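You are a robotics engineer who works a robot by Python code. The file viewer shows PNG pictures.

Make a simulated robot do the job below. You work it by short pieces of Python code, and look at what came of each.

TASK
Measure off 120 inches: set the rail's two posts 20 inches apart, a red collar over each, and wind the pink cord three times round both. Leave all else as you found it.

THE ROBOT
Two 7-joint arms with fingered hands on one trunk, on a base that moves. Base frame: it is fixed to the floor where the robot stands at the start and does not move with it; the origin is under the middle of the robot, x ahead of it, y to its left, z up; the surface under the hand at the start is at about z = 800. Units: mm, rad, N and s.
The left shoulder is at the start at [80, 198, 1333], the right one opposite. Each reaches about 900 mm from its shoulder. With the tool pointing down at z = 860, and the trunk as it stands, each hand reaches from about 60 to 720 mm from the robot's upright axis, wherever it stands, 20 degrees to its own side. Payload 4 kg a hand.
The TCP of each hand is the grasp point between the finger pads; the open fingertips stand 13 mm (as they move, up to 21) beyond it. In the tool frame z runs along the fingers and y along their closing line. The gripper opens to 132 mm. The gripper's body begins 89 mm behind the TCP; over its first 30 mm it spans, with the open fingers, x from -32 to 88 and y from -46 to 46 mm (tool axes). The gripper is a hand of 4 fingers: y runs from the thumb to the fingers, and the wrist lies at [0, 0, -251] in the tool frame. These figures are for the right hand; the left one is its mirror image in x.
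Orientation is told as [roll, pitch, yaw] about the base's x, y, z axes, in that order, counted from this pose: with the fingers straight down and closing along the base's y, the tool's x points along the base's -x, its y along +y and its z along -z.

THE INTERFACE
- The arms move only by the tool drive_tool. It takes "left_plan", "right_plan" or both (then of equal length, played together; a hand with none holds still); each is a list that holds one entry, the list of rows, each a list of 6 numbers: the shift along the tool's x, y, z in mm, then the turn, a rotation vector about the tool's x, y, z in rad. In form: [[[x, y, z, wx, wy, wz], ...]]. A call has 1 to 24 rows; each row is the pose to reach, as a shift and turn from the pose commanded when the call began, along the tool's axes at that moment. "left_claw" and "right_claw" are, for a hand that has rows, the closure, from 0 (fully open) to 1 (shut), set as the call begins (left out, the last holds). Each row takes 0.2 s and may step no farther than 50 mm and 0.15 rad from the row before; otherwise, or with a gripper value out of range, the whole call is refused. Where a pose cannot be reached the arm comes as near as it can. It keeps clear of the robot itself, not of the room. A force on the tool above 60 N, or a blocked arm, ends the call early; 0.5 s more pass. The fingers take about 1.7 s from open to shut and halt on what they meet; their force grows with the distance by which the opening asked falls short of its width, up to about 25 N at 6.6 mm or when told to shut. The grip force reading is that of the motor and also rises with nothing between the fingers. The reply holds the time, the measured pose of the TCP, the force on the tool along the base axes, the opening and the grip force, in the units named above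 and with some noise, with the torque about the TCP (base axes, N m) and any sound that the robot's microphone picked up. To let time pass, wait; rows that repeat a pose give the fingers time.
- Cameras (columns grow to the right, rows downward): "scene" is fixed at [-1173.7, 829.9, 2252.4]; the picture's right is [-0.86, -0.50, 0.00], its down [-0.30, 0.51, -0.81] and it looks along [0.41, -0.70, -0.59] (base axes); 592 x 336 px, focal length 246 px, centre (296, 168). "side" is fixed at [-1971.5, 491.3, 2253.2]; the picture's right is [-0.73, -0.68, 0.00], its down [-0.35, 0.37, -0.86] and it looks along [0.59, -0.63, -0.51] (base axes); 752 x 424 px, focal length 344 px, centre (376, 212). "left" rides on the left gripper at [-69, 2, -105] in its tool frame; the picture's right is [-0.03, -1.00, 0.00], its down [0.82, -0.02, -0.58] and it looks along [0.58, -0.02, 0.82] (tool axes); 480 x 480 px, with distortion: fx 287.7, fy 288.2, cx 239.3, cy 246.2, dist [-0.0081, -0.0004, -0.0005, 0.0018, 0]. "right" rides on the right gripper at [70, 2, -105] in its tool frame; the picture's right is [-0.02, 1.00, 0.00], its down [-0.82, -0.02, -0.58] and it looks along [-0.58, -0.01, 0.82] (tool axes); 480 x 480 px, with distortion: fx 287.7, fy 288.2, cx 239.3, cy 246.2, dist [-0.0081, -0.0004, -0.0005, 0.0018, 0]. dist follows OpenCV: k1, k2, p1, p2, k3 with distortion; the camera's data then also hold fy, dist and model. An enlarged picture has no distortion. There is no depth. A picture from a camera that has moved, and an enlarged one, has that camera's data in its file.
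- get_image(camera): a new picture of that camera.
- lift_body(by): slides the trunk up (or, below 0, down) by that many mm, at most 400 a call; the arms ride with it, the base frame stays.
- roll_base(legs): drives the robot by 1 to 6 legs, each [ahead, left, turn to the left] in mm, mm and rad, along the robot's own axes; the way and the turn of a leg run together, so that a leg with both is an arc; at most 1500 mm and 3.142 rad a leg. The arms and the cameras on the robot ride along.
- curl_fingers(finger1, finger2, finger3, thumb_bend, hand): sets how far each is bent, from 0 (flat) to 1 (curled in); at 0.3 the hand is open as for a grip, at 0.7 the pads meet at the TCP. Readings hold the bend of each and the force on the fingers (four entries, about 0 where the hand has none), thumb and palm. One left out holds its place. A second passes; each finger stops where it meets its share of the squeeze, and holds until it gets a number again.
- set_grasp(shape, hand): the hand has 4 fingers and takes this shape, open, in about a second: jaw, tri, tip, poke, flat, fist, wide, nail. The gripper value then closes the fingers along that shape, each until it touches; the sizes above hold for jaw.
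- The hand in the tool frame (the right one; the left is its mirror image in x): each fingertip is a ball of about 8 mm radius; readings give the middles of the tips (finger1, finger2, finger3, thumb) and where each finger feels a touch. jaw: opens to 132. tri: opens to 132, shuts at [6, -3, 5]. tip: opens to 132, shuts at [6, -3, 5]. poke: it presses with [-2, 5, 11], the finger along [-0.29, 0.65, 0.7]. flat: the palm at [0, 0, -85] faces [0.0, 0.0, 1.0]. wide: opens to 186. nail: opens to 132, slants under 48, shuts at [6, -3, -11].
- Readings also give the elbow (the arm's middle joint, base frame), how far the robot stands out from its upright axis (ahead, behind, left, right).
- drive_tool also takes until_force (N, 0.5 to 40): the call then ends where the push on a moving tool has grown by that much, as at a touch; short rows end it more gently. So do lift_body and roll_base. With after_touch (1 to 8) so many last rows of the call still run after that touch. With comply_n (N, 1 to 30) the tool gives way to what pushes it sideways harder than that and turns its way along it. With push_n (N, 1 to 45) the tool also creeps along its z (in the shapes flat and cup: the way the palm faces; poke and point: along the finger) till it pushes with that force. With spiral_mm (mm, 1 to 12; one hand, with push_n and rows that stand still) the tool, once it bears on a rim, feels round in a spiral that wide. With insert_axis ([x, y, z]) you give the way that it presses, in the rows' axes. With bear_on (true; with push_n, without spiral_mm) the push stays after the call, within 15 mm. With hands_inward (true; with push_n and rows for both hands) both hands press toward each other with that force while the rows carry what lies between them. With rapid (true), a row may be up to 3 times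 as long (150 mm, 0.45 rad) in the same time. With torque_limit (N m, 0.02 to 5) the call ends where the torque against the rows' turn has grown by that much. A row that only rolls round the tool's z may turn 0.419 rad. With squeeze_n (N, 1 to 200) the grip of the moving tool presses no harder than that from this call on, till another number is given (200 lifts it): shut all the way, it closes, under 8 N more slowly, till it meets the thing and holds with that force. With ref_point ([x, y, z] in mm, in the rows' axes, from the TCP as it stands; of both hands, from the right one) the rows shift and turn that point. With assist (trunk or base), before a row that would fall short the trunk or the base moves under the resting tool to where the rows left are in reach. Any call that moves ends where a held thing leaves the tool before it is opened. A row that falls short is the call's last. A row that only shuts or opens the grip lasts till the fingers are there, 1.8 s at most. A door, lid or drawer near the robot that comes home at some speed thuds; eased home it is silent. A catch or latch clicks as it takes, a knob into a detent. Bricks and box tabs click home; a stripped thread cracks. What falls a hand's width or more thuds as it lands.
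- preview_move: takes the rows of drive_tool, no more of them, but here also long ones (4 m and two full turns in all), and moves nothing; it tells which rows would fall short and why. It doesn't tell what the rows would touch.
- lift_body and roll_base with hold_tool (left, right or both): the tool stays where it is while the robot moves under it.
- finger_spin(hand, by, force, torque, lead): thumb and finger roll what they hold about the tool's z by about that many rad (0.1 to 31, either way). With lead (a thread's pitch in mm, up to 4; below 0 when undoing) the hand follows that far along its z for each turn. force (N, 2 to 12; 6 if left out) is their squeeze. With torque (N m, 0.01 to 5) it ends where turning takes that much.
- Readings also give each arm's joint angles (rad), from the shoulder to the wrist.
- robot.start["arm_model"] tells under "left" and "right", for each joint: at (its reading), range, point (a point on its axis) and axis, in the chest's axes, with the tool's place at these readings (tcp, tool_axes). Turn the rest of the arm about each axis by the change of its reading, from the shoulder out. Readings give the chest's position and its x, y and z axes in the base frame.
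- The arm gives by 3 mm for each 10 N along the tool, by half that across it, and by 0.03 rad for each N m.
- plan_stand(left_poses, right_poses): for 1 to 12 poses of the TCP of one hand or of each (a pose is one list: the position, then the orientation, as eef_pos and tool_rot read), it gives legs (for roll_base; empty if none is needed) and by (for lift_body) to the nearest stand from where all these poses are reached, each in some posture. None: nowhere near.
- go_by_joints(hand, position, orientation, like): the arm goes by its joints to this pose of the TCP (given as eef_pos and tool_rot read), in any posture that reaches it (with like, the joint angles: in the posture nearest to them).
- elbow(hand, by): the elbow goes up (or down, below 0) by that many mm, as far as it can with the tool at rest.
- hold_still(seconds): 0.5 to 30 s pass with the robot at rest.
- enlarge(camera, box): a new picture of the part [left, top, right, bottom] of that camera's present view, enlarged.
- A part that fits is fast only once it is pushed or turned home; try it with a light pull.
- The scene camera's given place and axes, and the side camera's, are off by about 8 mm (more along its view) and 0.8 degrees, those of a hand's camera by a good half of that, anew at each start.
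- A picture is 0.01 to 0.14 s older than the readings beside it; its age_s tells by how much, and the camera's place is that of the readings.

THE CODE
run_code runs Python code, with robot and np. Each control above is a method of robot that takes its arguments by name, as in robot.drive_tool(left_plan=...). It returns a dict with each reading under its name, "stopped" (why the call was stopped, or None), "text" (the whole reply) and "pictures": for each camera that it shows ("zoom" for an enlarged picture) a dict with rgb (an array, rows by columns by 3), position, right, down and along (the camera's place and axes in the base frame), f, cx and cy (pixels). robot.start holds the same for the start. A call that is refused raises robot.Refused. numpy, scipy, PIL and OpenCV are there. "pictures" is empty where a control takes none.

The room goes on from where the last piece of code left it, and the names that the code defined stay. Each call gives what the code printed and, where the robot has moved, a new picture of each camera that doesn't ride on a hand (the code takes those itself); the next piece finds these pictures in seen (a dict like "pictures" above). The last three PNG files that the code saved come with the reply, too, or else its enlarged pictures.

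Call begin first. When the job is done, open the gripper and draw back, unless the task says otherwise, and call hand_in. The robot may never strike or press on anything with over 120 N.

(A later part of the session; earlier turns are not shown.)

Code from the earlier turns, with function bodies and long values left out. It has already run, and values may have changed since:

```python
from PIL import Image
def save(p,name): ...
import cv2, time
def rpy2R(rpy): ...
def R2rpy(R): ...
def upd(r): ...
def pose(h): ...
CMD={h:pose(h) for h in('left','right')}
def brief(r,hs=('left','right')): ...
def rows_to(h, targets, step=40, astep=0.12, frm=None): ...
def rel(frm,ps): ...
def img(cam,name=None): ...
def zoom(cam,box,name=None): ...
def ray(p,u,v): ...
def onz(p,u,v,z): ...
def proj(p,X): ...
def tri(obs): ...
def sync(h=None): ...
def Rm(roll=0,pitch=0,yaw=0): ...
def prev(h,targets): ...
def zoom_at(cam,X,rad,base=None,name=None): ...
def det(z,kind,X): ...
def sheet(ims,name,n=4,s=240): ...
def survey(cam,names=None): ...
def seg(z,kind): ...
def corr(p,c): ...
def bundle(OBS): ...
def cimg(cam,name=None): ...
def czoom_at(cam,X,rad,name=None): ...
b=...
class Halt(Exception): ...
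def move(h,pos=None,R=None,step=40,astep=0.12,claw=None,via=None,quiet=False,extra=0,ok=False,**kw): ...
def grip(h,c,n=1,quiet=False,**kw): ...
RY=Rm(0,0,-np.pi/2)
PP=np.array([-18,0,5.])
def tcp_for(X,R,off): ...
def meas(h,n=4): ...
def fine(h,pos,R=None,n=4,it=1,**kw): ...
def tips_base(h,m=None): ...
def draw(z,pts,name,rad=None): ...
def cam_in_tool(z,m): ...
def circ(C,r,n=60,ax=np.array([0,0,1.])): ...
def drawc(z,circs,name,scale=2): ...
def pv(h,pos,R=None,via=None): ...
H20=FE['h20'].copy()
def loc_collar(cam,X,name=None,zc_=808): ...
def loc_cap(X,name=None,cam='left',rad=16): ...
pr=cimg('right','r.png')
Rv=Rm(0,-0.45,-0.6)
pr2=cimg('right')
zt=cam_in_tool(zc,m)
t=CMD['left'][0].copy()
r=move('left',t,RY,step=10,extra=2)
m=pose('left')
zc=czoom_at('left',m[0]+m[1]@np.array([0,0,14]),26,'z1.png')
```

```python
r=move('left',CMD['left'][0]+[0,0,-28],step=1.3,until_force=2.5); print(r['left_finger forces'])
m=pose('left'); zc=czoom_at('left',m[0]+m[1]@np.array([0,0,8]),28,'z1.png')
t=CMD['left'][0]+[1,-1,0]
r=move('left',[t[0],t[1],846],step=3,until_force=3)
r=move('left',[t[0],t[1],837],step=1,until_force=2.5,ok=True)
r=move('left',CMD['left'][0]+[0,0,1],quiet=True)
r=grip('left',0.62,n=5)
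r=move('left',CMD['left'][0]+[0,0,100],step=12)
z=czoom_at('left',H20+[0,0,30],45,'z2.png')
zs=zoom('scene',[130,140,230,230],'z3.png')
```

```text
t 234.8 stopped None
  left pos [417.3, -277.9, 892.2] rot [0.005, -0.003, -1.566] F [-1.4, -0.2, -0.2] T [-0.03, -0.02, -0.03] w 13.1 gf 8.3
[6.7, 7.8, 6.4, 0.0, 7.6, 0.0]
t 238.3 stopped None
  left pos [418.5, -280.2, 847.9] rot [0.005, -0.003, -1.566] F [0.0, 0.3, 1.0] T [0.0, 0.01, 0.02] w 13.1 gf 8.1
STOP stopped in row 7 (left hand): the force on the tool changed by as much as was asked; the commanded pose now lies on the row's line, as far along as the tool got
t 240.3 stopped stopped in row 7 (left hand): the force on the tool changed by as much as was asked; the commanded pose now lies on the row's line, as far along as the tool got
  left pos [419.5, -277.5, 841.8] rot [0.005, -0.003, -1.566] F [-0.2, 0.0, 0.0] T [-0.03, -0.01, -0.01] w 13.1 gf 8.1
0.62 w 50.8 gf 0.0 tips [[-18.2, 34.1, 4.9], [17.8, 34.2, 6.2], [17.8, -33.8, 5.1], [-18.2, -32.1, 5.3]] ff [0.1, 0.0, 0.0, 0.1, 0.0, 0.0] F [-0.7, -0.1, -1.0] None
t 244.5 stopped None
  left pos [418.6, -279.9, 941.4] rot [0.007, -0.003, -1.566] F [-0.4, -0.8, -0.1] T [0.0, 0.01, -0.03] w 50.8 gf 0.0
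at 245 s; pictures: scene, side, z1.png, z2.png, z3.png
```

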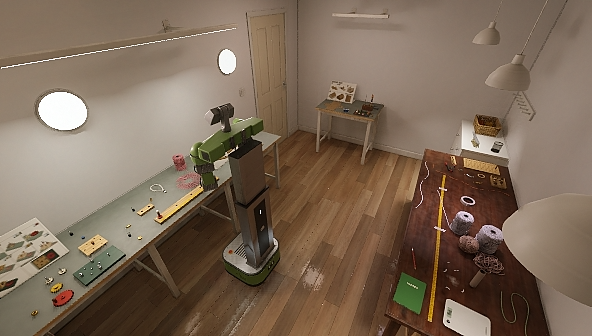

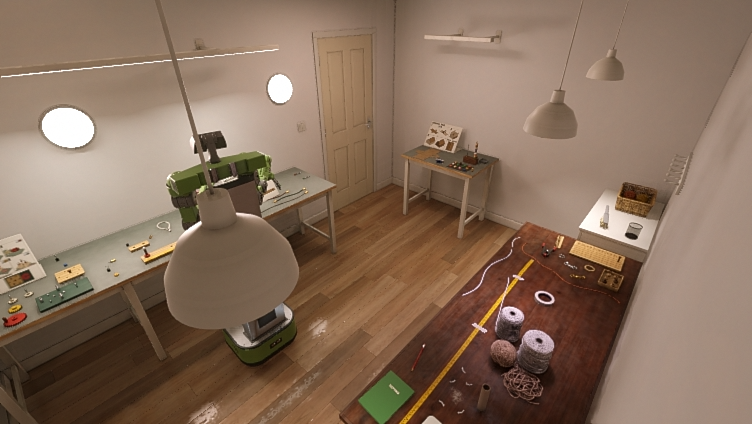

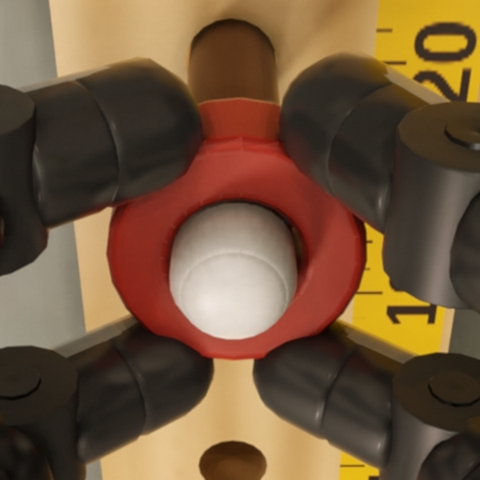

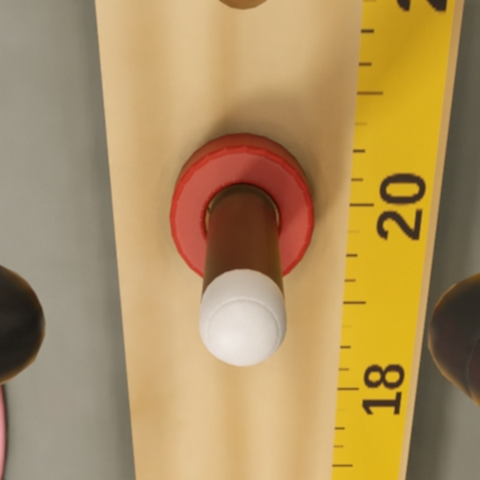

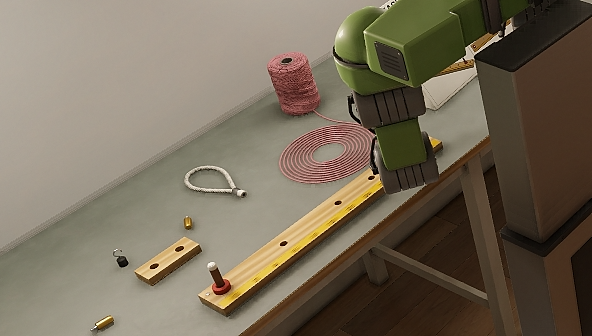

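```python
Rt=Rm(0,-0.6,0)
assert pv('left',[590,-205,960],Rt,via=[(np.array([500,-230,960.]),RY)])
r=move('left',[590,-205,960],Rt,via=[(np.array([500,-230,960.]),RY)],claw=0.0,extra=2)
pk=cimg('left','l.png')
zk=czoom_at('left',[600,-205,803],110,'z1.png')
zk2=czoom_at('left',[595,-195,803],40,'z2.png')
```

```text
preview: every row is in reach
t 248.4 stopped None
  left pos [589.5, -207.6, 959.9] rot [-0.001, -0.597, 0.0] F [0.2, 0.5, -0.9] T [0.01, 0.01, -0.03] w 132.2 gf 0.1
at 248 s; pictures: scene, side, l.png, z1.png, z2.png
```

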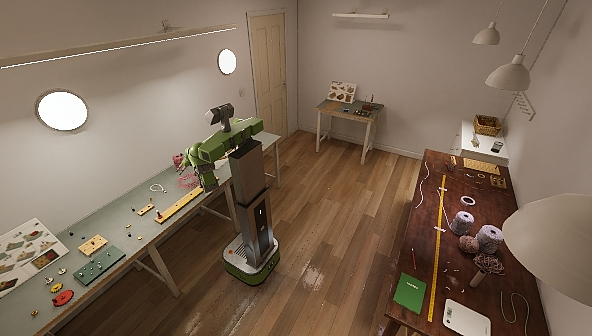

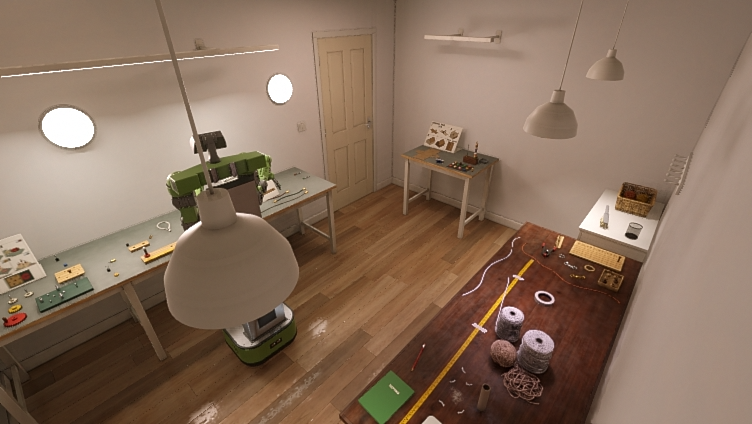

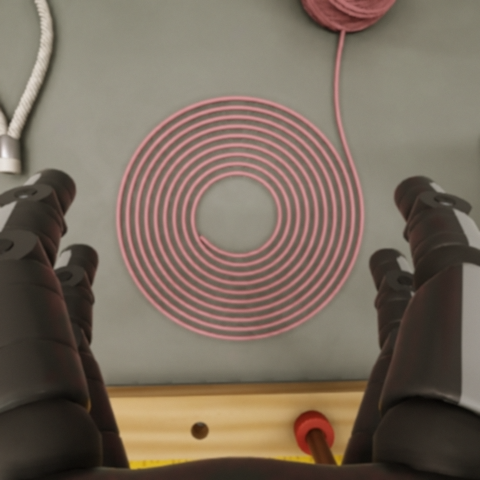

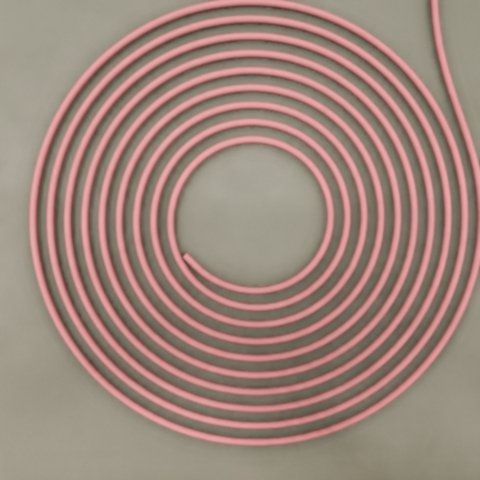

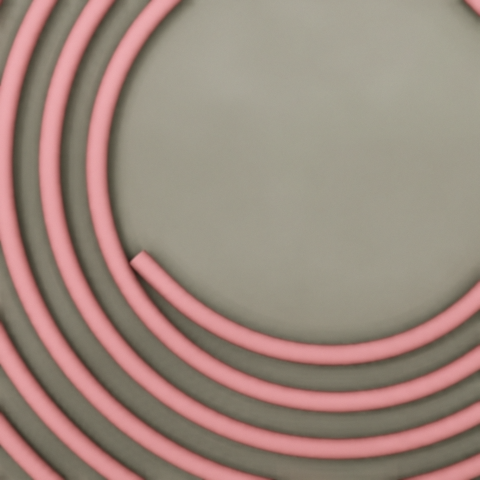

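```python
for uv in [(138,258),(175,295),(215,325),(260,345),(325,354),(400,338),(450,314)]: print(uv,onz(zk2,*uv,803.5))
for uv in [(250,217),(250,143),(250,290),(173,217),(330,217),(250,442),(33,217)]: print(uv,onz(zk,*uv,803.5))
print(onz(pk,342,32,803.5))
def ortho(p,x0,x1,y0,y1,z,s=2.0):
    # top view: up=+x, left=+y
    xs=np.arange(x1,x0,-1/s); ys=np.arange(y1,y0,-1/s)
    X,Y=np.meshgrid(xs,ys,indexing='ij'); P=np.stack([X,Y,np.full_like(X,z)],-1)-p['position']
    a=P@p['right'];b=P@p['down'];c=np.maximum(P@p['along'],1e-3)
    xn,yn=a/c,b/c
    if p.get('dist') is not None:
        k1,k2,p1_,p2_,_=p['dist']; r2=np.minimum(xn**2+yn**2,4); f=1+k1*r2+k2*r2**2
        xn,yn=xn*f+2*p1_*xn*yn+p2_*(r2+2*xn**2),yn*f+p1_*(r2+2*yn**2)+2*p2_*xn*yn
    u=(p['cx']+p['f']*xn).astype(np.float32);v=(p['cy']+p.get('fy',p['f'])*yn).astype(np.float32)
    return cv2.remap(p['rgb'],u,v,cv2.INTER_CUBIC)
def grid(a,x1,y1,s,step):
    a=a.copy(); H,W=a.shape[:2]
    for x in range(int(x1//step*step),int(x1-H/s),-step):
        v=int((x1-x)*s); cv2.line(a,(0,v),(12,v),(0,0,255),1); cv2.putText(a,str(x),(14,v+4),0,0.4,(0,0,255),1)
        for y in range(int(y1//step*step),int(y1-W/s),-step): cv2.circle(a,(int((y1-y)*s),v),1,(0,0,255),-1)
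    for y in range(int(y1//step*step),int(y1-W/s),-step):
        u=int((y1-y)*s); cv2.line(a,(u,0),(u,12),(0,0,255),1); cv2.putText(a,str(y),(u-16,24),0,0.4,(0,0,255),1)
    return a
def top(p,x0,x1,y0,y1,z=803.5,s=6,step=20,name='o.png'):
    a=grid(ortho(p,x0,x1,y0,y1,z,s),x1,y1,s,step); Image.fromarray(a).save(name); return a
a=top(zk,550,680,-270,-140)
```

```text
(138, 258) [ 591.053 -175.9    803.5  ]
(175, 295) [ 584.115 -182.95   803.5  ]
(215, 325) [ 578.497 -190.574  803.5  ]
(260, 345) [ 574.778 -199.145  803.5  ]
(325, 354) [ 573.18  -211.518  803.5  ]
(400, 338) [ 576.362 -225.774  803.5  ]
(450, 314) [ 581.029 -235.263  803.5  ]
(250, 217) [ 611.677 -209.558  803.5  ]
(250, 143) [ 650.422 -209.159  803.5  ]
(250, 290) [ 573.239 -209.954  803.5  ]
(173, 217) [ 611.167 -169.193  803.5  ]
(330, 217) [ 612.211 -251.802  803.5  ]
(250, 442) [ 492.504 -210.784  803.5  ]
(33, 217) [610.249 -96.533 803.5  ]
[ 789.81 -309.91  803.5 ]
at 248 s; pictures: o.png
```

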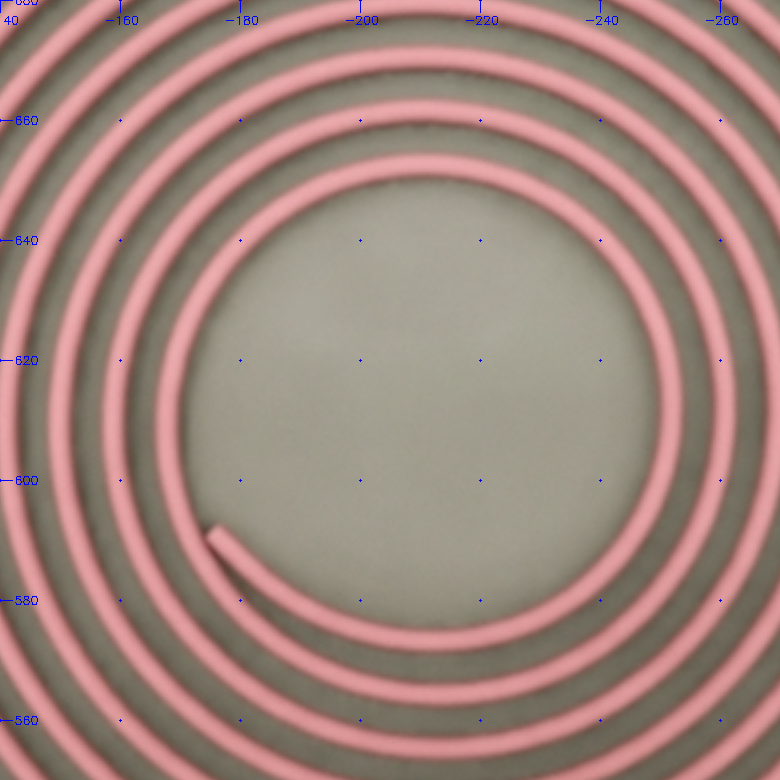

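```python
r=upd(robot.set_grasp(shape='tip',hand='left'))
Rc=Rm(0,0.3,np.radians(-121))
TH=np.array([-18,-17.5,5.])
Pc=np.array([578.8,-190.7,813.5])
assert pv('left',tcp_for(Pc-[0,0,5],Rc,TH),Rc,via=[(np.array([590,-205,940.]),Rm(0,0,-0.9)),(tcp_for(Pc+[0,0,100],Rc,TH),Rc)])
r=move('left',tcp_for(Pc+[0,0,100],Rc,TH),Rc,via=[(np.array([590,-205,940.]),Rm(0,0,-0.9))],claw=0.85)
r=move('left',tcp_for(Pc+[0,0,6],Rc,TH),Rc,step=15,extra=2)
print(tips_base('left'),r['left_joint angles'])
zc=czoom_at('left',Pc+[10,-8,0],50); 
draw(zc,list(tips_base('left'))+[Pc-[0,0,10]],'z1.png',8)
pc=cimg('left','l.png')
```

```text
preview: left hand would fall short: row 3 (row 3: the arm is stretched; short by 21.0 mm and 0.0 rad; the last pose is in reach with the trunk moved by -50.0 mm; with assist the robot looks for a place from which the rows are in reach)
Traceback (most recent call last):
  File "code48", line 6, in <module>
    assert pv('left',tcp_for(Pc-[0,0,5],Rc,TH),Rc,via=[(np.array([590,-205,940.]),Rm(0,0,-0.9)),(tcp_for(Pc+[0,0,100],Rc,TH),Rc)])
           ~~^^^^^^^^^^^^^^^^^^^^^^^^^^^^^^^^^^^^^^^^^^^^^^^^^^^^^^^^^^^^^^^^^^^^^^^^^^^^^^^^^^^^^^^^^^^^^^^^^^^^^^^^^^^^^^^^^^^^^
AssertionError
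at 249 s; pictures: scene, side
```

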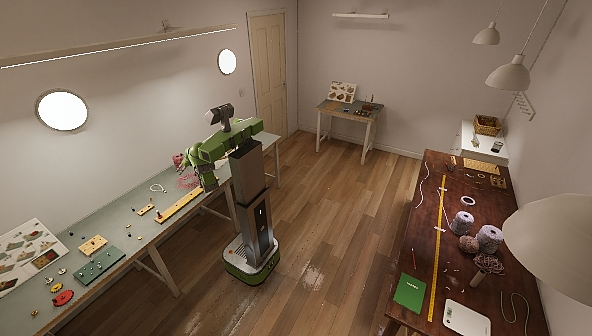

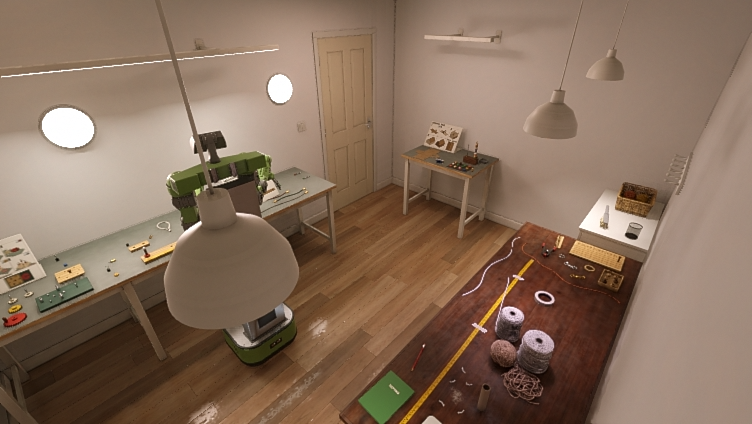

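```python
r=upd(robot.roll_base(legs=[[70,0,0]])); print(r['robot x, y, heading'],r['stopped']); sync()
assert pv('left',tcp_for(Pc-[0,0,5],Rc,TH),Rc,via=[(np.array([600,-205,940.]),Rm(0,0,-0.9)),(tcp_for(Pc+[0,0,100],Rc,TH),Rc)])
assert pv('left',tcp_for(Pc+[25,-15,-6],Rc,TH),Rc,via=[(np.array([600,-205,940.]),Rm(0,0,-0.9)),(tcp_for(Pc+[0,0,100],Rc,TH),Rc)])
r=move('left',tcp_for(Pc+[0,0,100],Rc,TH),Rc,via=[(np.array([600,-205,940.]),Rm(0,0,-0.9))],claw=0.85)
r=move('left',tcp_for(Pc+[0,0,7],Rc,TH),Rc,step=15,extra=2)
print(tips_base('left'),r['left_joint angles'])
zc=czoom_at('left',Pc+[10,-8,0],50); 
draw(zc,list(tips_base('left'))+[Pc-[0,0,10]],'z1.png',8)
pc=cimg('left','l.png')
```

```text
[8.7, -198.1, -0.0] None
preview: every row is in reach
preview: every row is in reach
t 255.4 stopped None
  left pos [600.2, -187.1, 924.6] rot [0.006, 0.301, -2.108] F [-0.6, -0.6, 0.2] T [-0.02, 0.01, 0.01] w 18.5 gf 0.0
t 257.2 stopped None
  left pos [601.9, -187.6, 831.7] rot [0.001, 0.303, -2.108] F [-0.2, -0.3, -0.2] T [0.0, 0.0, 0.01] w 18.5 gf 0.0
[[ 607.513 -209.647  821.769]
 [ 626.222 -180.582  832.256]
 [ 597.003 -163.     833.106]
 [ 578.027 -192.711  821.146]] [-0.478, 0.4, 0.777, 0.3, 0.237, -1.756, 0.515]
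at 257 s; pictures: scene, side, z1.png, l.png
```

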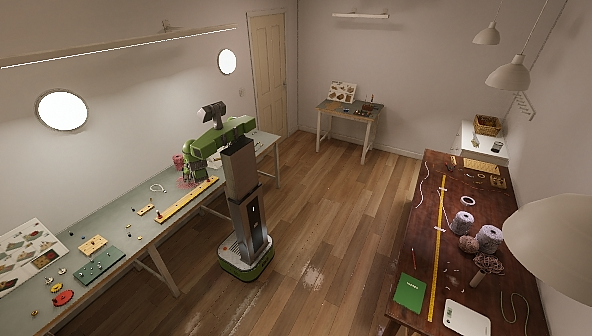

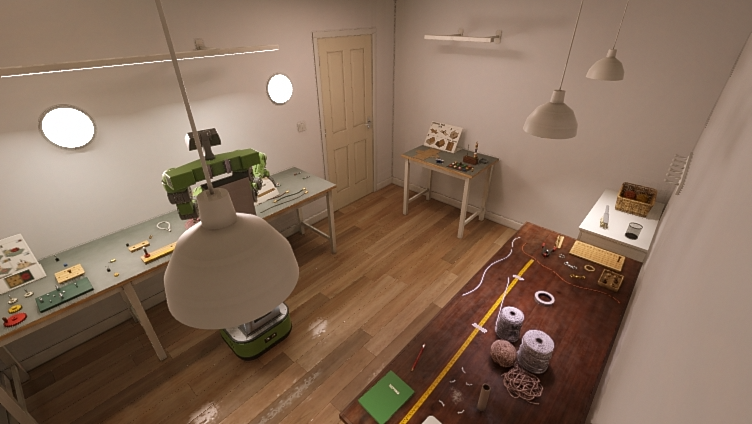

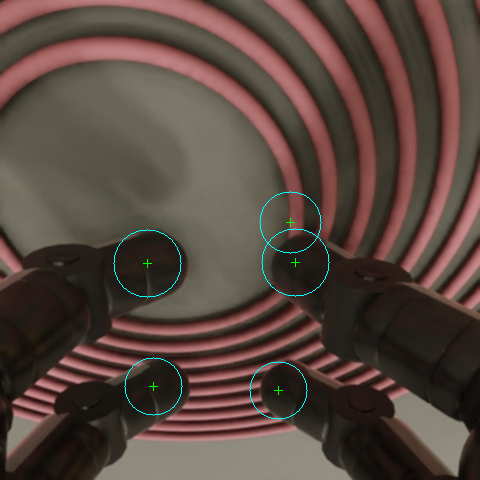

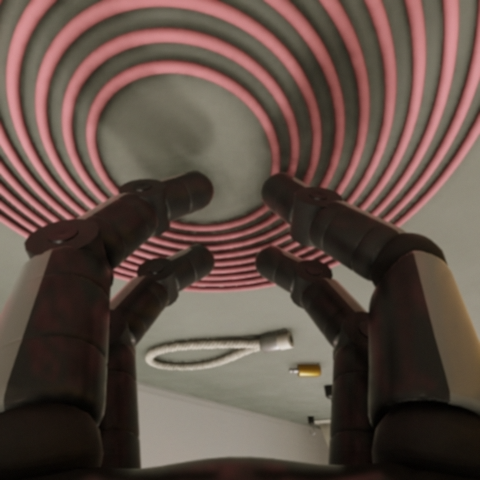

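```python
inw=np.array([0.86,-0.51,0])
r=move('left',CMD['left'][0]-1.5*inw+[0,0,-4],quiet=True)
for i in range(14):
    r=move('left',CMD['left'][0]+[0,0,-0.7],quiet=True)
    ff=r['left_finger forces']; print(tips_base('left')[3],ff,r['left_force'],r.get('left_touch'))
    if max(ff)>0.9: break
zc=czoom_at('left',Pc+[10,-8,0],50,'z1.png')
```

```text
[ 575.654 -190.863  816.362] [0.1, 0.0, 0.0, 0.0, 0.0, 0.0] [-0.6, -0.5, 0.1] None
[ 575.454 -191.463  816.862] [0.1, 0.0, 0.1, 0.0, 0.1, 0.0] [-0.1, -0.8, 0.1] None
[ 575.854 -191.663  814.062] [0.0, 0.0, 0.0, 0.1, 0.0, 0.1] [-0.1, 0.0, 1.0] None
[ 574.94  -191.267  813.696] [0.0, 0.1, 0.0, 0.0, 0.1, 0.0] [0.0, -0.7, 0.1] None
[ 575.154 -190.963  812.962] [0.0, 0.0, 0.0, 0.1, 0.1, 0.0] [0.4, 0.3, 0.0] None
[ 575.154 -190.963  812.962] [0.0, 0.0, 0.1, 0.0, 0.0, 0.0] [-0.3, -0.5, 0.2] None
[ 576.654 -190.463  813.162] [0.1, 0.0, 0.1, 0.1, 0.0, 0.1] [0.4, 0.6, 0.3] None
[ 575.554 -190.663  811.062] [0.0, 0.0, 0.0, 0.0, 0.0, 0.0] [1.6, -0.3, 1.4] None
[ 575.454 -191.163  810.562] [0.0, 0.1, 0.0, 0.1, 0.0, 0.1] [0.6, 0.3, 1.0] None
[ 576.301 -190.316  811.222] [0.0, 0.0, 0.1, 0.0, 0.1, 0.1] [-0.7, 0.8, 1.0] None
[ 575.437 -191.393  810.741] [0.6, 0.0, 0.1, 0.1, 0.0, 0.0] [0.7, 1.0, 3.0] [[-23.5, 15.9, 13.3], None, None, None]
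[ 576.08  -190.717  810.43 ] [0.7, 0.1, 0.0, 0.1, 0.0, 0.0] [0.5, 0.8, 2.4] [[-23.1, 16.6, 13.6], None, None, None]
[ 576.269 -190.835  810.461] [0.9, 0.0, 0.0, 0.0, 0.7, 0.0] [0.1, 0.7, 5.7] [[-23.2, 15.9, 13.4], None, None, [-22.6, -19.6, 14.5]]
[ 576.169 -190.835  810.361] [1.1, 0.1, 0.0, 0.0, 0.6, 0.0] [-0.1, 0.3, 5.6] [[-23.0, 17.4, 14.4], None, None, [-22.8, -20.3, 14.3]]
at 264 s; pictures: scene, side, z1.png
```

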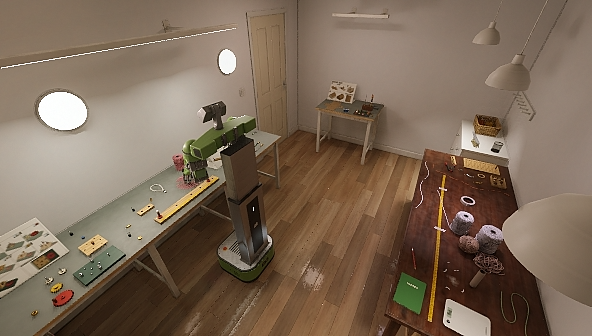

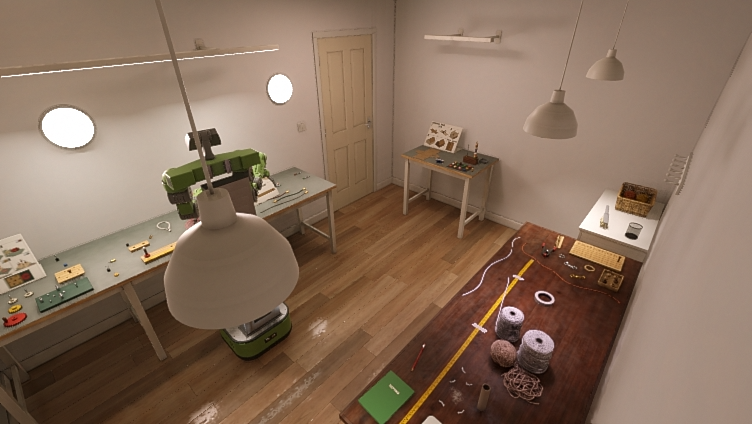

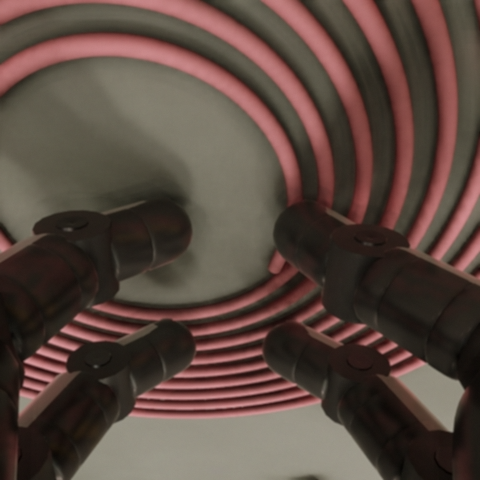

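```python
r=move('left',CMD['left'][0]+[0,0,2.0],quiet=True); print(r['left_finger forces'],r['left_force'])
ims=[]
for i in range(3):
    r=move('left',CMD['left'][0]+6*inw,step=2,quiet=True); print(tips_base('left')[3],r['left_finger forces'],r['left_force'])
    ims.append(czoom_at('left',Pc+[10,-8,0],40)['rgb'])
sheet(ims,'s.png',3,400)
```

```text
[0.5, 0.0, 0.1, 0.1, 0.0, 0.0] [0.7, 0.8, 2.6]
[ 579.676 -191.886  809.991] [0.1, 0.1, 0.0, 0.0, 0.5, 0.0] [-1.4, 1.5, 6.1]
[ 587.426 -195.458  809.562] [0.1, 0.0, 0.0, 0.0, 0.4, 0.0] [-2.5, 0.3, 3.7]
[ 591.466 -200.748  809.631] [0.0, 0.0, 0.1, 0.0, 0.2, 0.0] [-0.3, 1.0, 3.8]
at 267 s; pictures: scene, side, s.png
```

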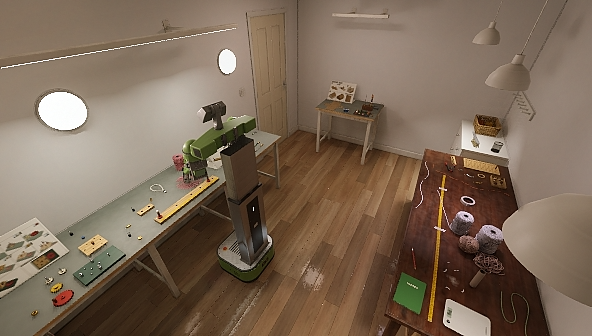

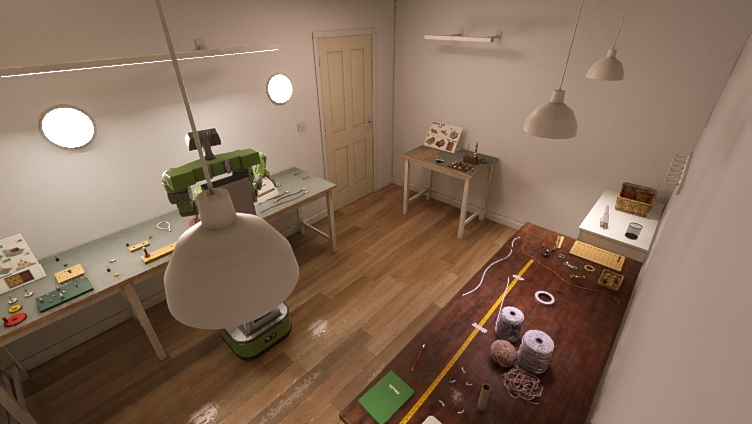

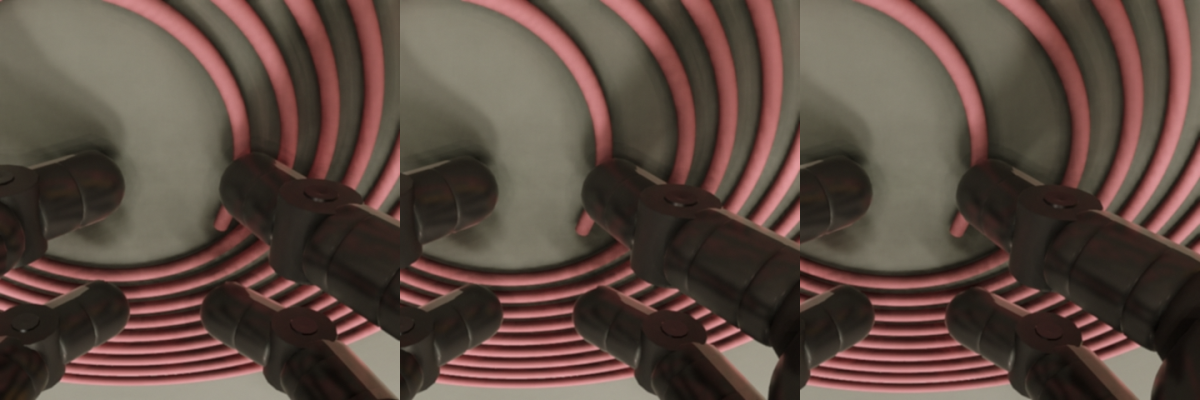

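```python
r=grip('left',1.0,n=8,squeeze_n=25); print(r['left_touch'])
a=czoom_at('left',Pc+[28,-17,0],35)['rgb']
r=move('left',CMD['left'][0]+[0,0,20],step=2.5); print(r['left_finger forces'],r['left_fingertips'],r.get('left_touch'))
b=czoom_at('left',Pc+[28,-17,12],35)['rgb']
sheet([a,b],'s.png',2,480)
```

```text
1.0 w 0.2 gf 25.4 tips [[-18.0, 5.9, 5.2], [18.5, 5.3, 5.7], [17.3, -4.5, 6.7], [-17.4, -2.6, 4.7]] ff [0.0, 0.1, 0.0, 0.0, 0.0, 0.1] F [0.2, -1.2, 3.6] None
Traceback (most recent call last):
  File "code52", line 2, in <module>
    r=grip('left',1.0,n=8,squeeze_n=25); print(r['left_touch'])
                                               ~^^^^^^^^^^^^^^
KeyError: 'left_touch'
at 269 s; pictures: scene, side
```

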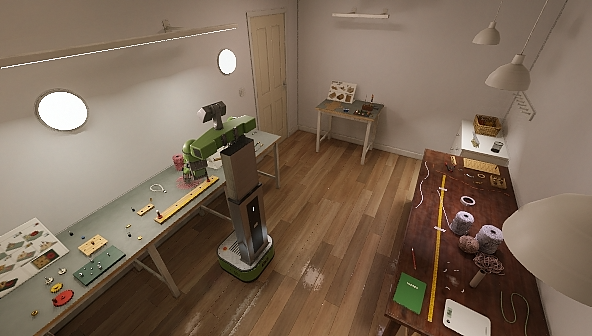

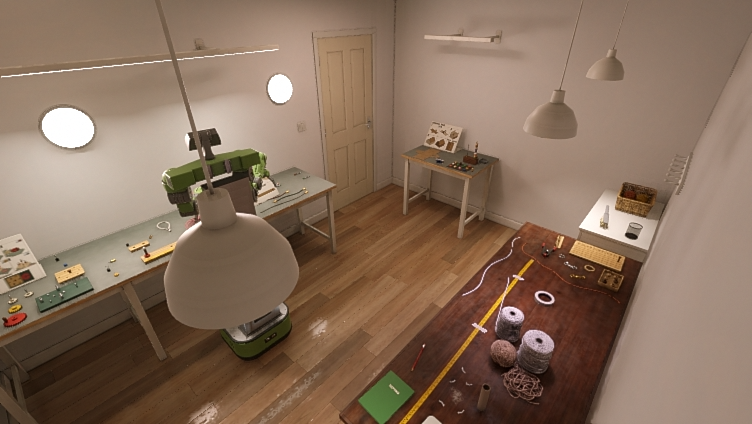

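```python
a=czoom_at('left',Pc+[28,-17,0],35)['rgb']
r=move('left',CMD['left'][0]+[0,0,20],step=2.5); print(r['left_finger forces'],r['left_fingertips'],r.get('left_touch'))
b=czoom_at('left',Pc+[28,-17,12],35)['rgb']
sheet([a,b],'s.png',2,480)
```

```text
t 273.6 stopped None
  left pos [615.1, -195.9, 838.9] rot [0.004, 0.305, -2.108] F [0.5, 0.0, -0.2] T [0.0, 0.02, -0.01] w 0.2 gf 25.3
[0.0, 0.0, 0.0, 0.1, 0.0, 0.0] [[-18.0, 5.9, 5.2], [18.5, 5.3, 5.7], [17.7, -4.9, 4.2], [-17.8, -4.0, 5.7]] None
at 274 s; pictures: scene, side, s.png
```

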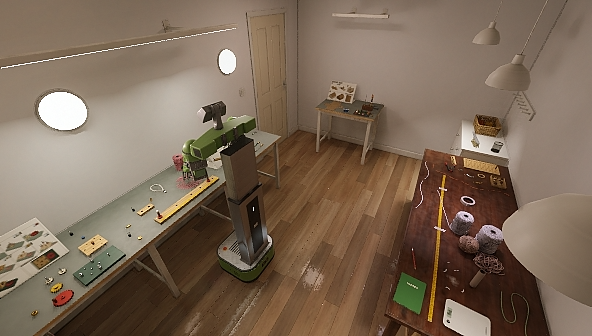

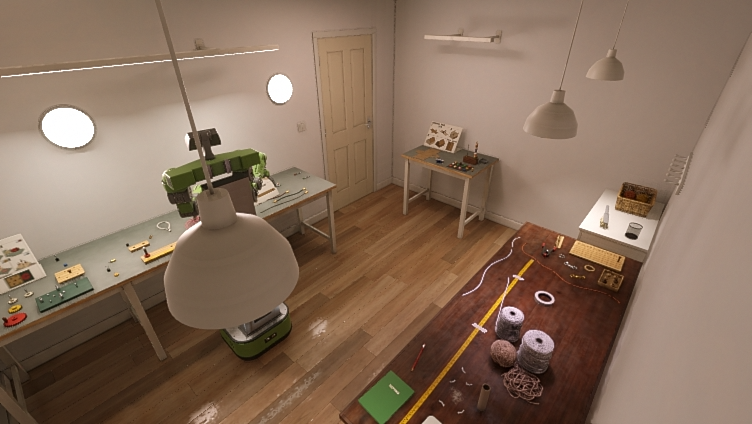

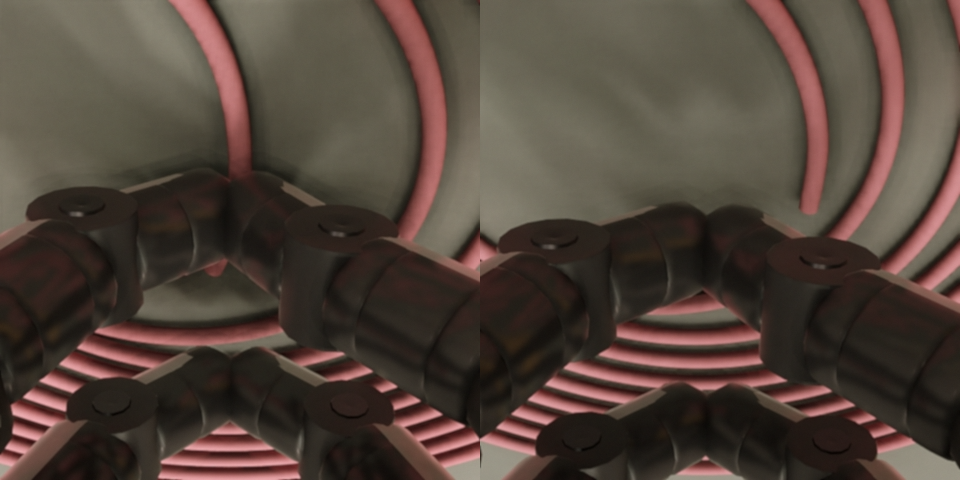

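```python
r=move('left',CMD['left'][0]+[0,0,50],claw=0.7,step=12,extra=2)
zk=czoom_at('left',[608,-208,803],60,'z1.png')
a=top(zk,550,680,-270,-140,s=5)
```

```text
t 277.2 stopped None
  left pos [616.0, -195.0, 890.1] rot [0.004, 0.305, -2.108] F [-0.3, -0.5, -1.4] T [0.0, -0.01, -0.02] w 39.7 gf 0.1
at 277 s; pictures: scene, side, z1.png, o.png
```

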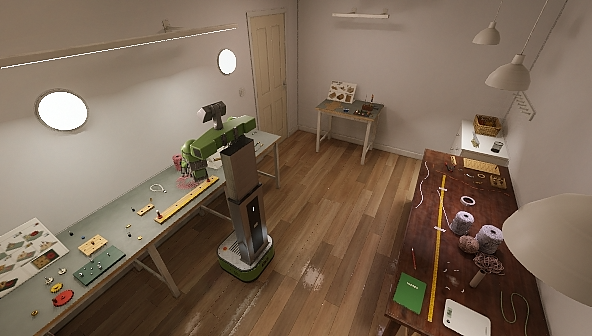

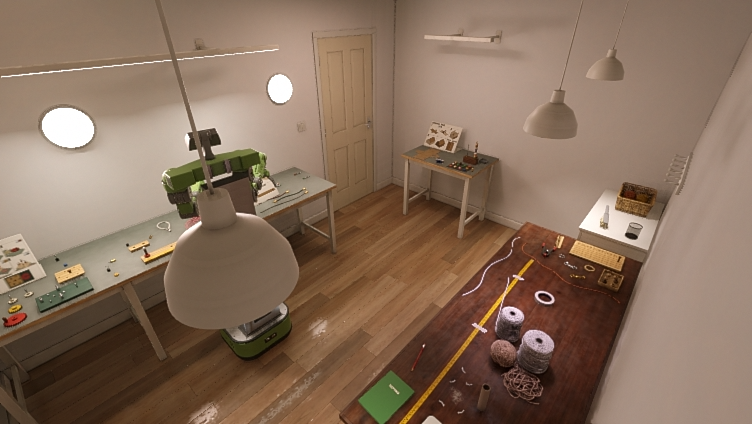

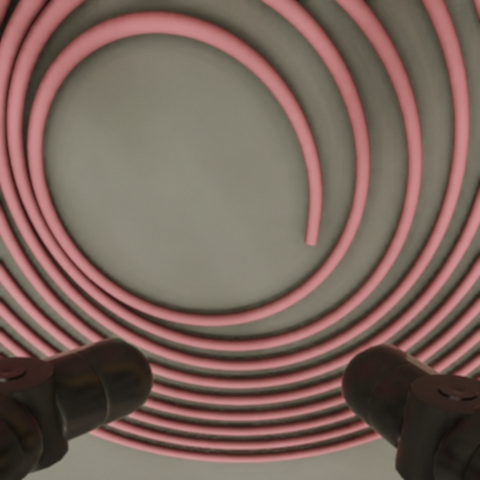

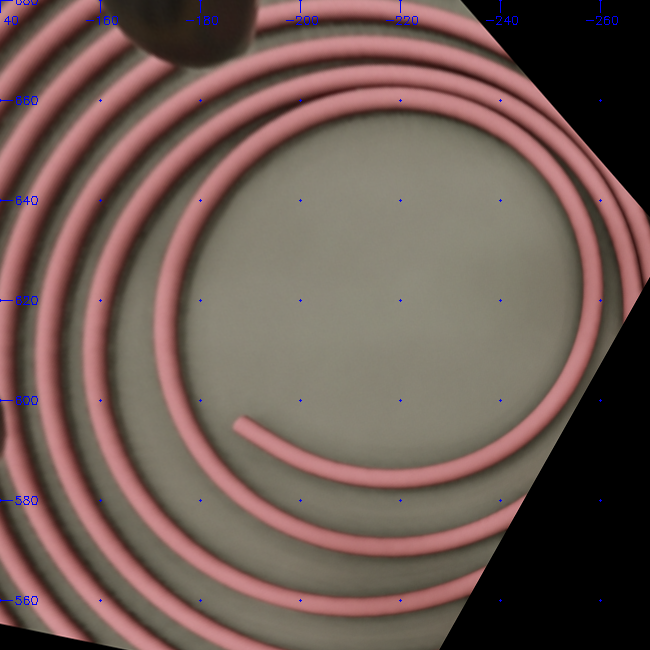

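```python
Rc=Rm(0,0.3,np.radians(-100)); inw=np.array([0.985,-0.17,0])
G=np.array([585,-208,809.5])
ctr=G+5*inw
assert pv('left',tcp_for(ctr-[0,0,5],Rc,PP),Rc)
r=move('left',tcp_for(ctr+[0,0,25],Rc,PP),Rc,claw=0.93,step=12,extra=2)
r=move('left',tcp_for(ctr+[0,0,6],Rc,PP),Rc,step=6,extra=2)
zc=czoom_at('left',G,30); draw(zc,list(tips_base('left'))+[G-[0,0,6]],'z1.png',8); print(tips_base('left'))
```

```text
preview: every row is in reach
t 278.9 stopped None
  left pos [589.8, -193.9, 844.3] rot [0.008, 0.3, -1.743] F [0.3, -0.5, 0.1] T [0.0, 0.02, 0.0] w 7.8 gf 0.2
t 280.3 stopped None
  left pos [591.7, -193.9, 826.7] rot [0.005, 0.3, -1.744] F [0.1, 0.5, -0.2] T [-0.03, 0.0, -0.04] w 7.8 gf 0.1
[[ 601.161 -211.919  816.545]
 [ 606.476 -176.889  827.917]
 [ 582.442 -173.856  826.91 ]
 [ 577.38  -206.877  815.43 ]]
at 280 s; pictures: scene, side, z1.png
```

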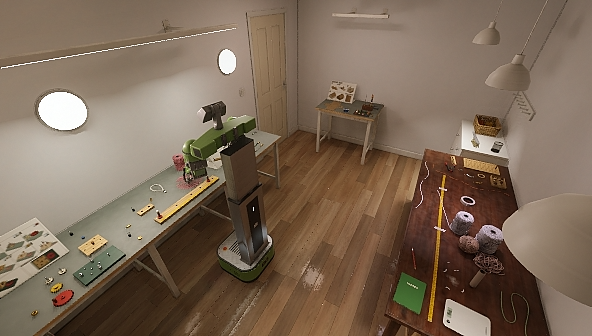

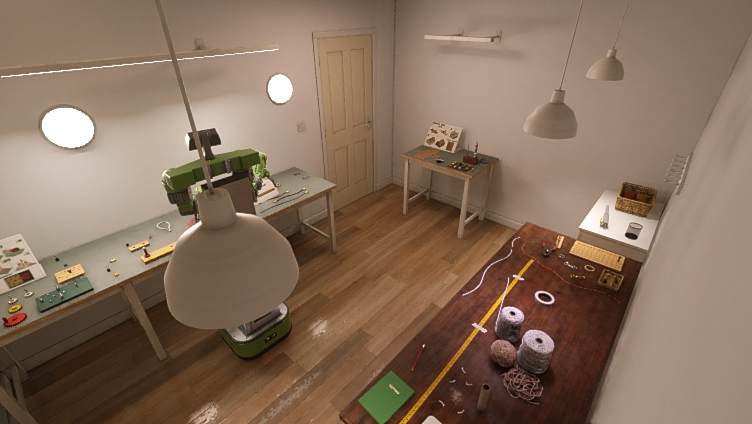

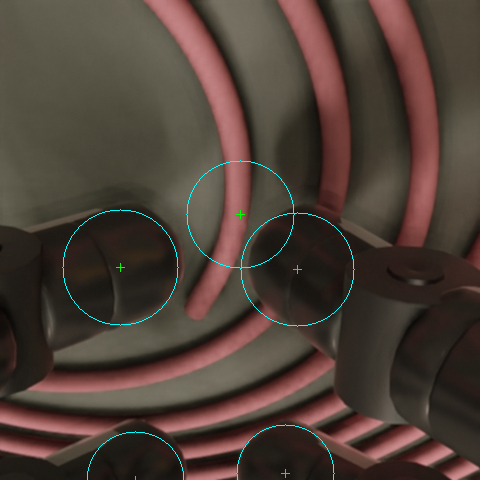

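```python
def st(r,h='left'):
    print('t',r['time'],r['stopped'],'pos',r[h+'_eef_pos'],'F',r[h+'_force'],r.get(h+'_mean force'),'w',r[h+'_grip_width'],'gf',r[h+'_grasp_force'],'ff',r[h+'_finger forces'],'tips',r[h+'_fingertips'][0],r[h+'_fingertips'][3])
r=move('left',CMD['left'][0]+[0,0,-5],step=2,quiet=True); st(r)
r=upd(robot.drive_tool(left_plan=[[[0]*6]*8],push_n=8)); st(r); print(tips_base('left'))
a=czoom_at('left',G,25)['rgb']
r=upd(robot.drive_tool(left_plan=[[[0]*6]*10],push_n=8,left_claw=1.0,squeeze_n=200)); st(r); print(tips_base('left'))
b=czoom_at('left',G,25)['rgb']
sync('left')
r=move('left',CMD['left'][0]+[0,0,16],Rc,step=2.0,quiet=True); st(r)
c=czoom_at('left',G+[0,0,8],25)['rgb']
sheet([a,b,c],'s.png',3,400)
```

```text
t 281.2 None pos [591.3, -195.6, 820.4] F [0.0, 0.6, 0.1] None w 7.8 gf 0.0 ff [0.0, 0.0, 0.0, 0.0, 0.1, 0.0] tips [-18.4, 12.4, 5.0] [-17.9, -11.9, 6.2]
t 283.3 None pos [592.9, -192.1, 821.1] F [-1.3, 0.6, 9.0] [-1.42, 0.37, 7.44] w 9.8 gf 0.0 ff [2.8, 0.1, 0.1, 0.0, 5.7, 0.1] tips [-18.4, 12.4, 5.0] [-19.1, -13.2, 5.3]
[[ 602.355 -210.2    811.085]
 [ 607.713 -175.119  822.276]
 [ 583.69  -172.032  821.159]
 [ 577.059 -206.264  810.35 ]]
t 285.4 None pos [594.8, -193.5, 819.9] F [1.9, 0.1, 8.2] [0.73, 0.03, 8.35] w 0.0 gf 24.9 ff [0.0, 0.0, 0.0, 0.1, 0.0, 0.0] tips [-18.0, 4.8, 4.9] [-18.2, -3.2, 4.9]
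[[ 596.959 -209.892  810.016]
 [ 602.593 -175.068  819.135]
 [ 594.527 -174.177  818.968]
 [ 589.047 -208.707  809.843]]
t 287.5 None pos [592.3, -192.3, 831.5] F [1.2, 1.0, -0.5] None w 0.0 gf 25.0 ff [0.0, 0.0, 0.0, 0.0, 0.0, 0.1] tips [-17.6, 5.3, 6.5] [-17.6, -3.8, 4.4]
at 288 s; pictures: scene, side, s.png
```

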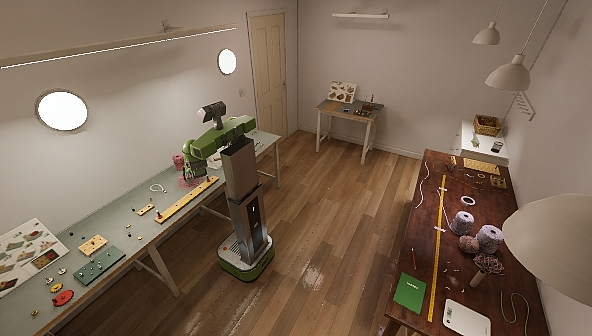

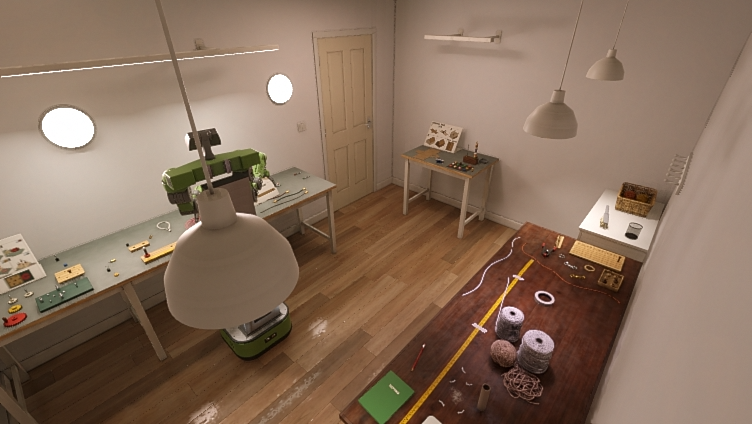

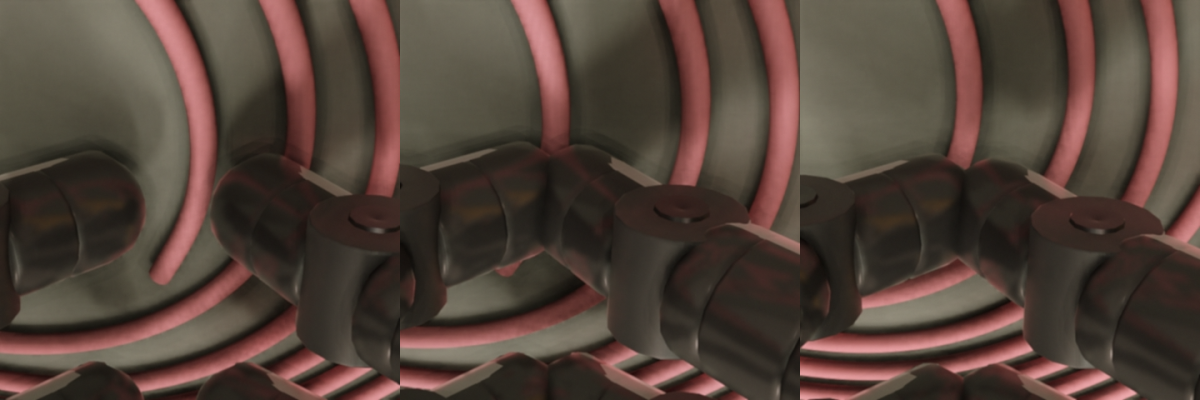

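```python
r=move('left',CMD['left'][0]+[0,0,20],Rc,step=4.0,quiet=True); st(r)
c=czoom_at('left',G+[0,0,14],40,'z1.png')
zs=zoom('scene',[170,165,210,195],'z3.png')
```

```text
t 290.9 None pos [592.9, -193.6, 851.9] F [-0.4, 0.0, -0.2] None w 0.0 gf 24.9 ff [0.1, 0.0, 0.0, 0.0, 0.0, 0.0] tips [-17.6, 5.3, 6.5] [-17.6, -3.8, 4.4]
at 291 s; pictures: scene, side, z1.png, z3.png
```

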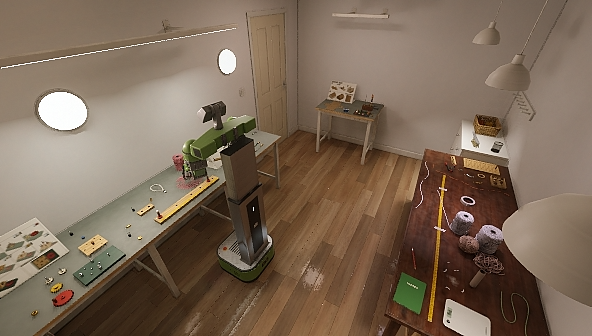

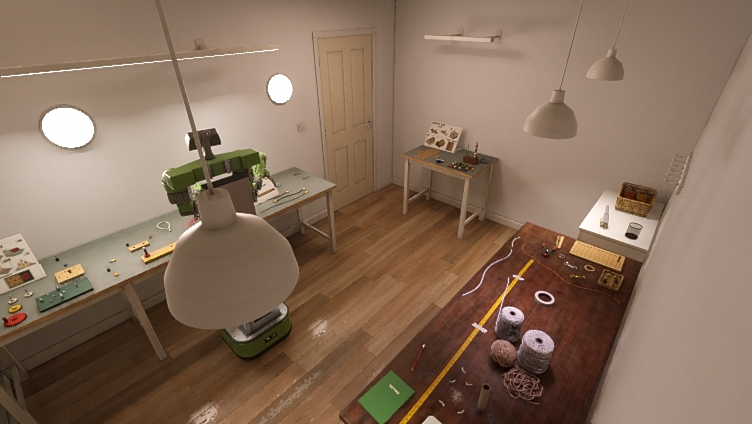

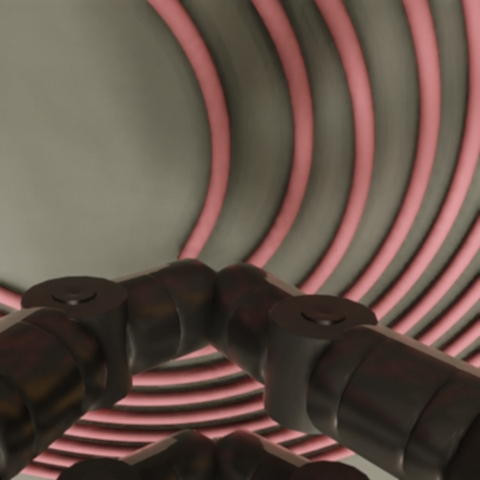

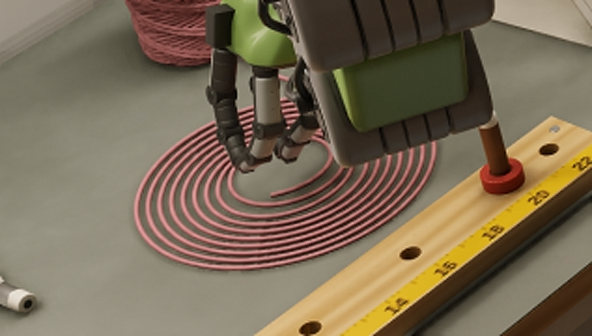

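```python
r=move('left',CMD['left'][0]+[0,0,60],Rc,step=15,quiet=True)
r=upd(robot.set_grasp(shape='nail',hand='left')); print(r['left_fingertips'],r['left_bend'])
ims=[]
for c in [0.6,0.7,0.8,0.9,0.95,1.0]:
    r=grip('left',c,n=4); print(r['left_bend'])
    if c in(0.7,0.9,1.0): ims.append(zoom('left',[140,130,340,330])['rgb'])
sheet(ims,'s.png',3,400)
zs=zoom('scene',[170,160,200,182],'z3.png')
```

```text
[[-17.7, 69.0, 7.2], [17.9, 67.4, 7.5], [17.9, -67.9, 8.1], [-18.8, -71.2, 5.9]] [0.33, 0.34, 0.33, 0.34]
0.6 w 52.5 gf 0.0 tips [[-17.5, 34.3, -7.2], [18.2, 33.6, -8.2], [17.8, -33.6, -6.7], [-19.1, -34.1, -7.4]] ff [0.0, 0.0, 0.1, 0.0, 0.1, 0.0] F [-0.3, -1.2, 0.6] None
[0.57, 0.57, 0.57, 0.4]
0.7 w 40.3 gf 0.1 tips [[-18.2, 28.3, -10.7], [17.9, 27.9, -11.2], [18.0, -28.2, -9.7], [-19.3, -28.4, -11.3]] ff [0.0, 0.1, 0.0, 0.0, 0.0, 0.1] F [0.1, 0.6, -0.2] None
[0.62, 0.62, 0.62, 0.48]
0.8 w 25.5 gf 0.1 tips [[-18.8, 21.2, -11.0], [16.8, 20.7, -11.3], [17.7, -21.2, -10.6], [-18.9, -21.3, -10.3]] ff [0.0, 0.0, 0.1, 0.1, 0.1, 0.0] F [0.1, 0.8, 0.5] None
[0.68, 0.67, 0.67, 0.51]
0.9 w 12.2 gf 0.1 tips [[-18.2, 13.7, -10.7], [18.2, 14.2, -10.9], [18.3, -14.0, -10.3], [-19.3, -14.4, -11.0]] ff [0.0, 0.0, 0.0, 0.0, 0.1, 0.1] F [0.3, -0.1, 1.3] None
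[0.72, 0.72, 0.72, 0.56]
0.95 w 5.6 gf 0.1 tips [[-18.7, 10.5, -11.0], [17.8, 10.6, -11.1], [18.6, -11.1, -10.8], [-18.0, -10.8, -9.6]] ff [0.0, 0.0, 0.0, 0.1, 0.1, 0.1] F [-0.1, -0.5, 0.4] None
[0.73, 0.73, 0.73, 0.59]
1.0 w 0.1 gf 24.7 tips [[-18.8, 6.0, -12.2], [18.1, 5.9, -12.2], [18.1, -5.1, -12.3], [-17.9, -4.4, -12.1]] ff [0.0, 0.1, 0.0, 0.0, 0.1, 0.0] F [-0.3, 0.1, -0.5] None
[0.76, 0.76, 0.76, 0.86]
at 305 s; pictures: scene, side, s.png, z3.png
```

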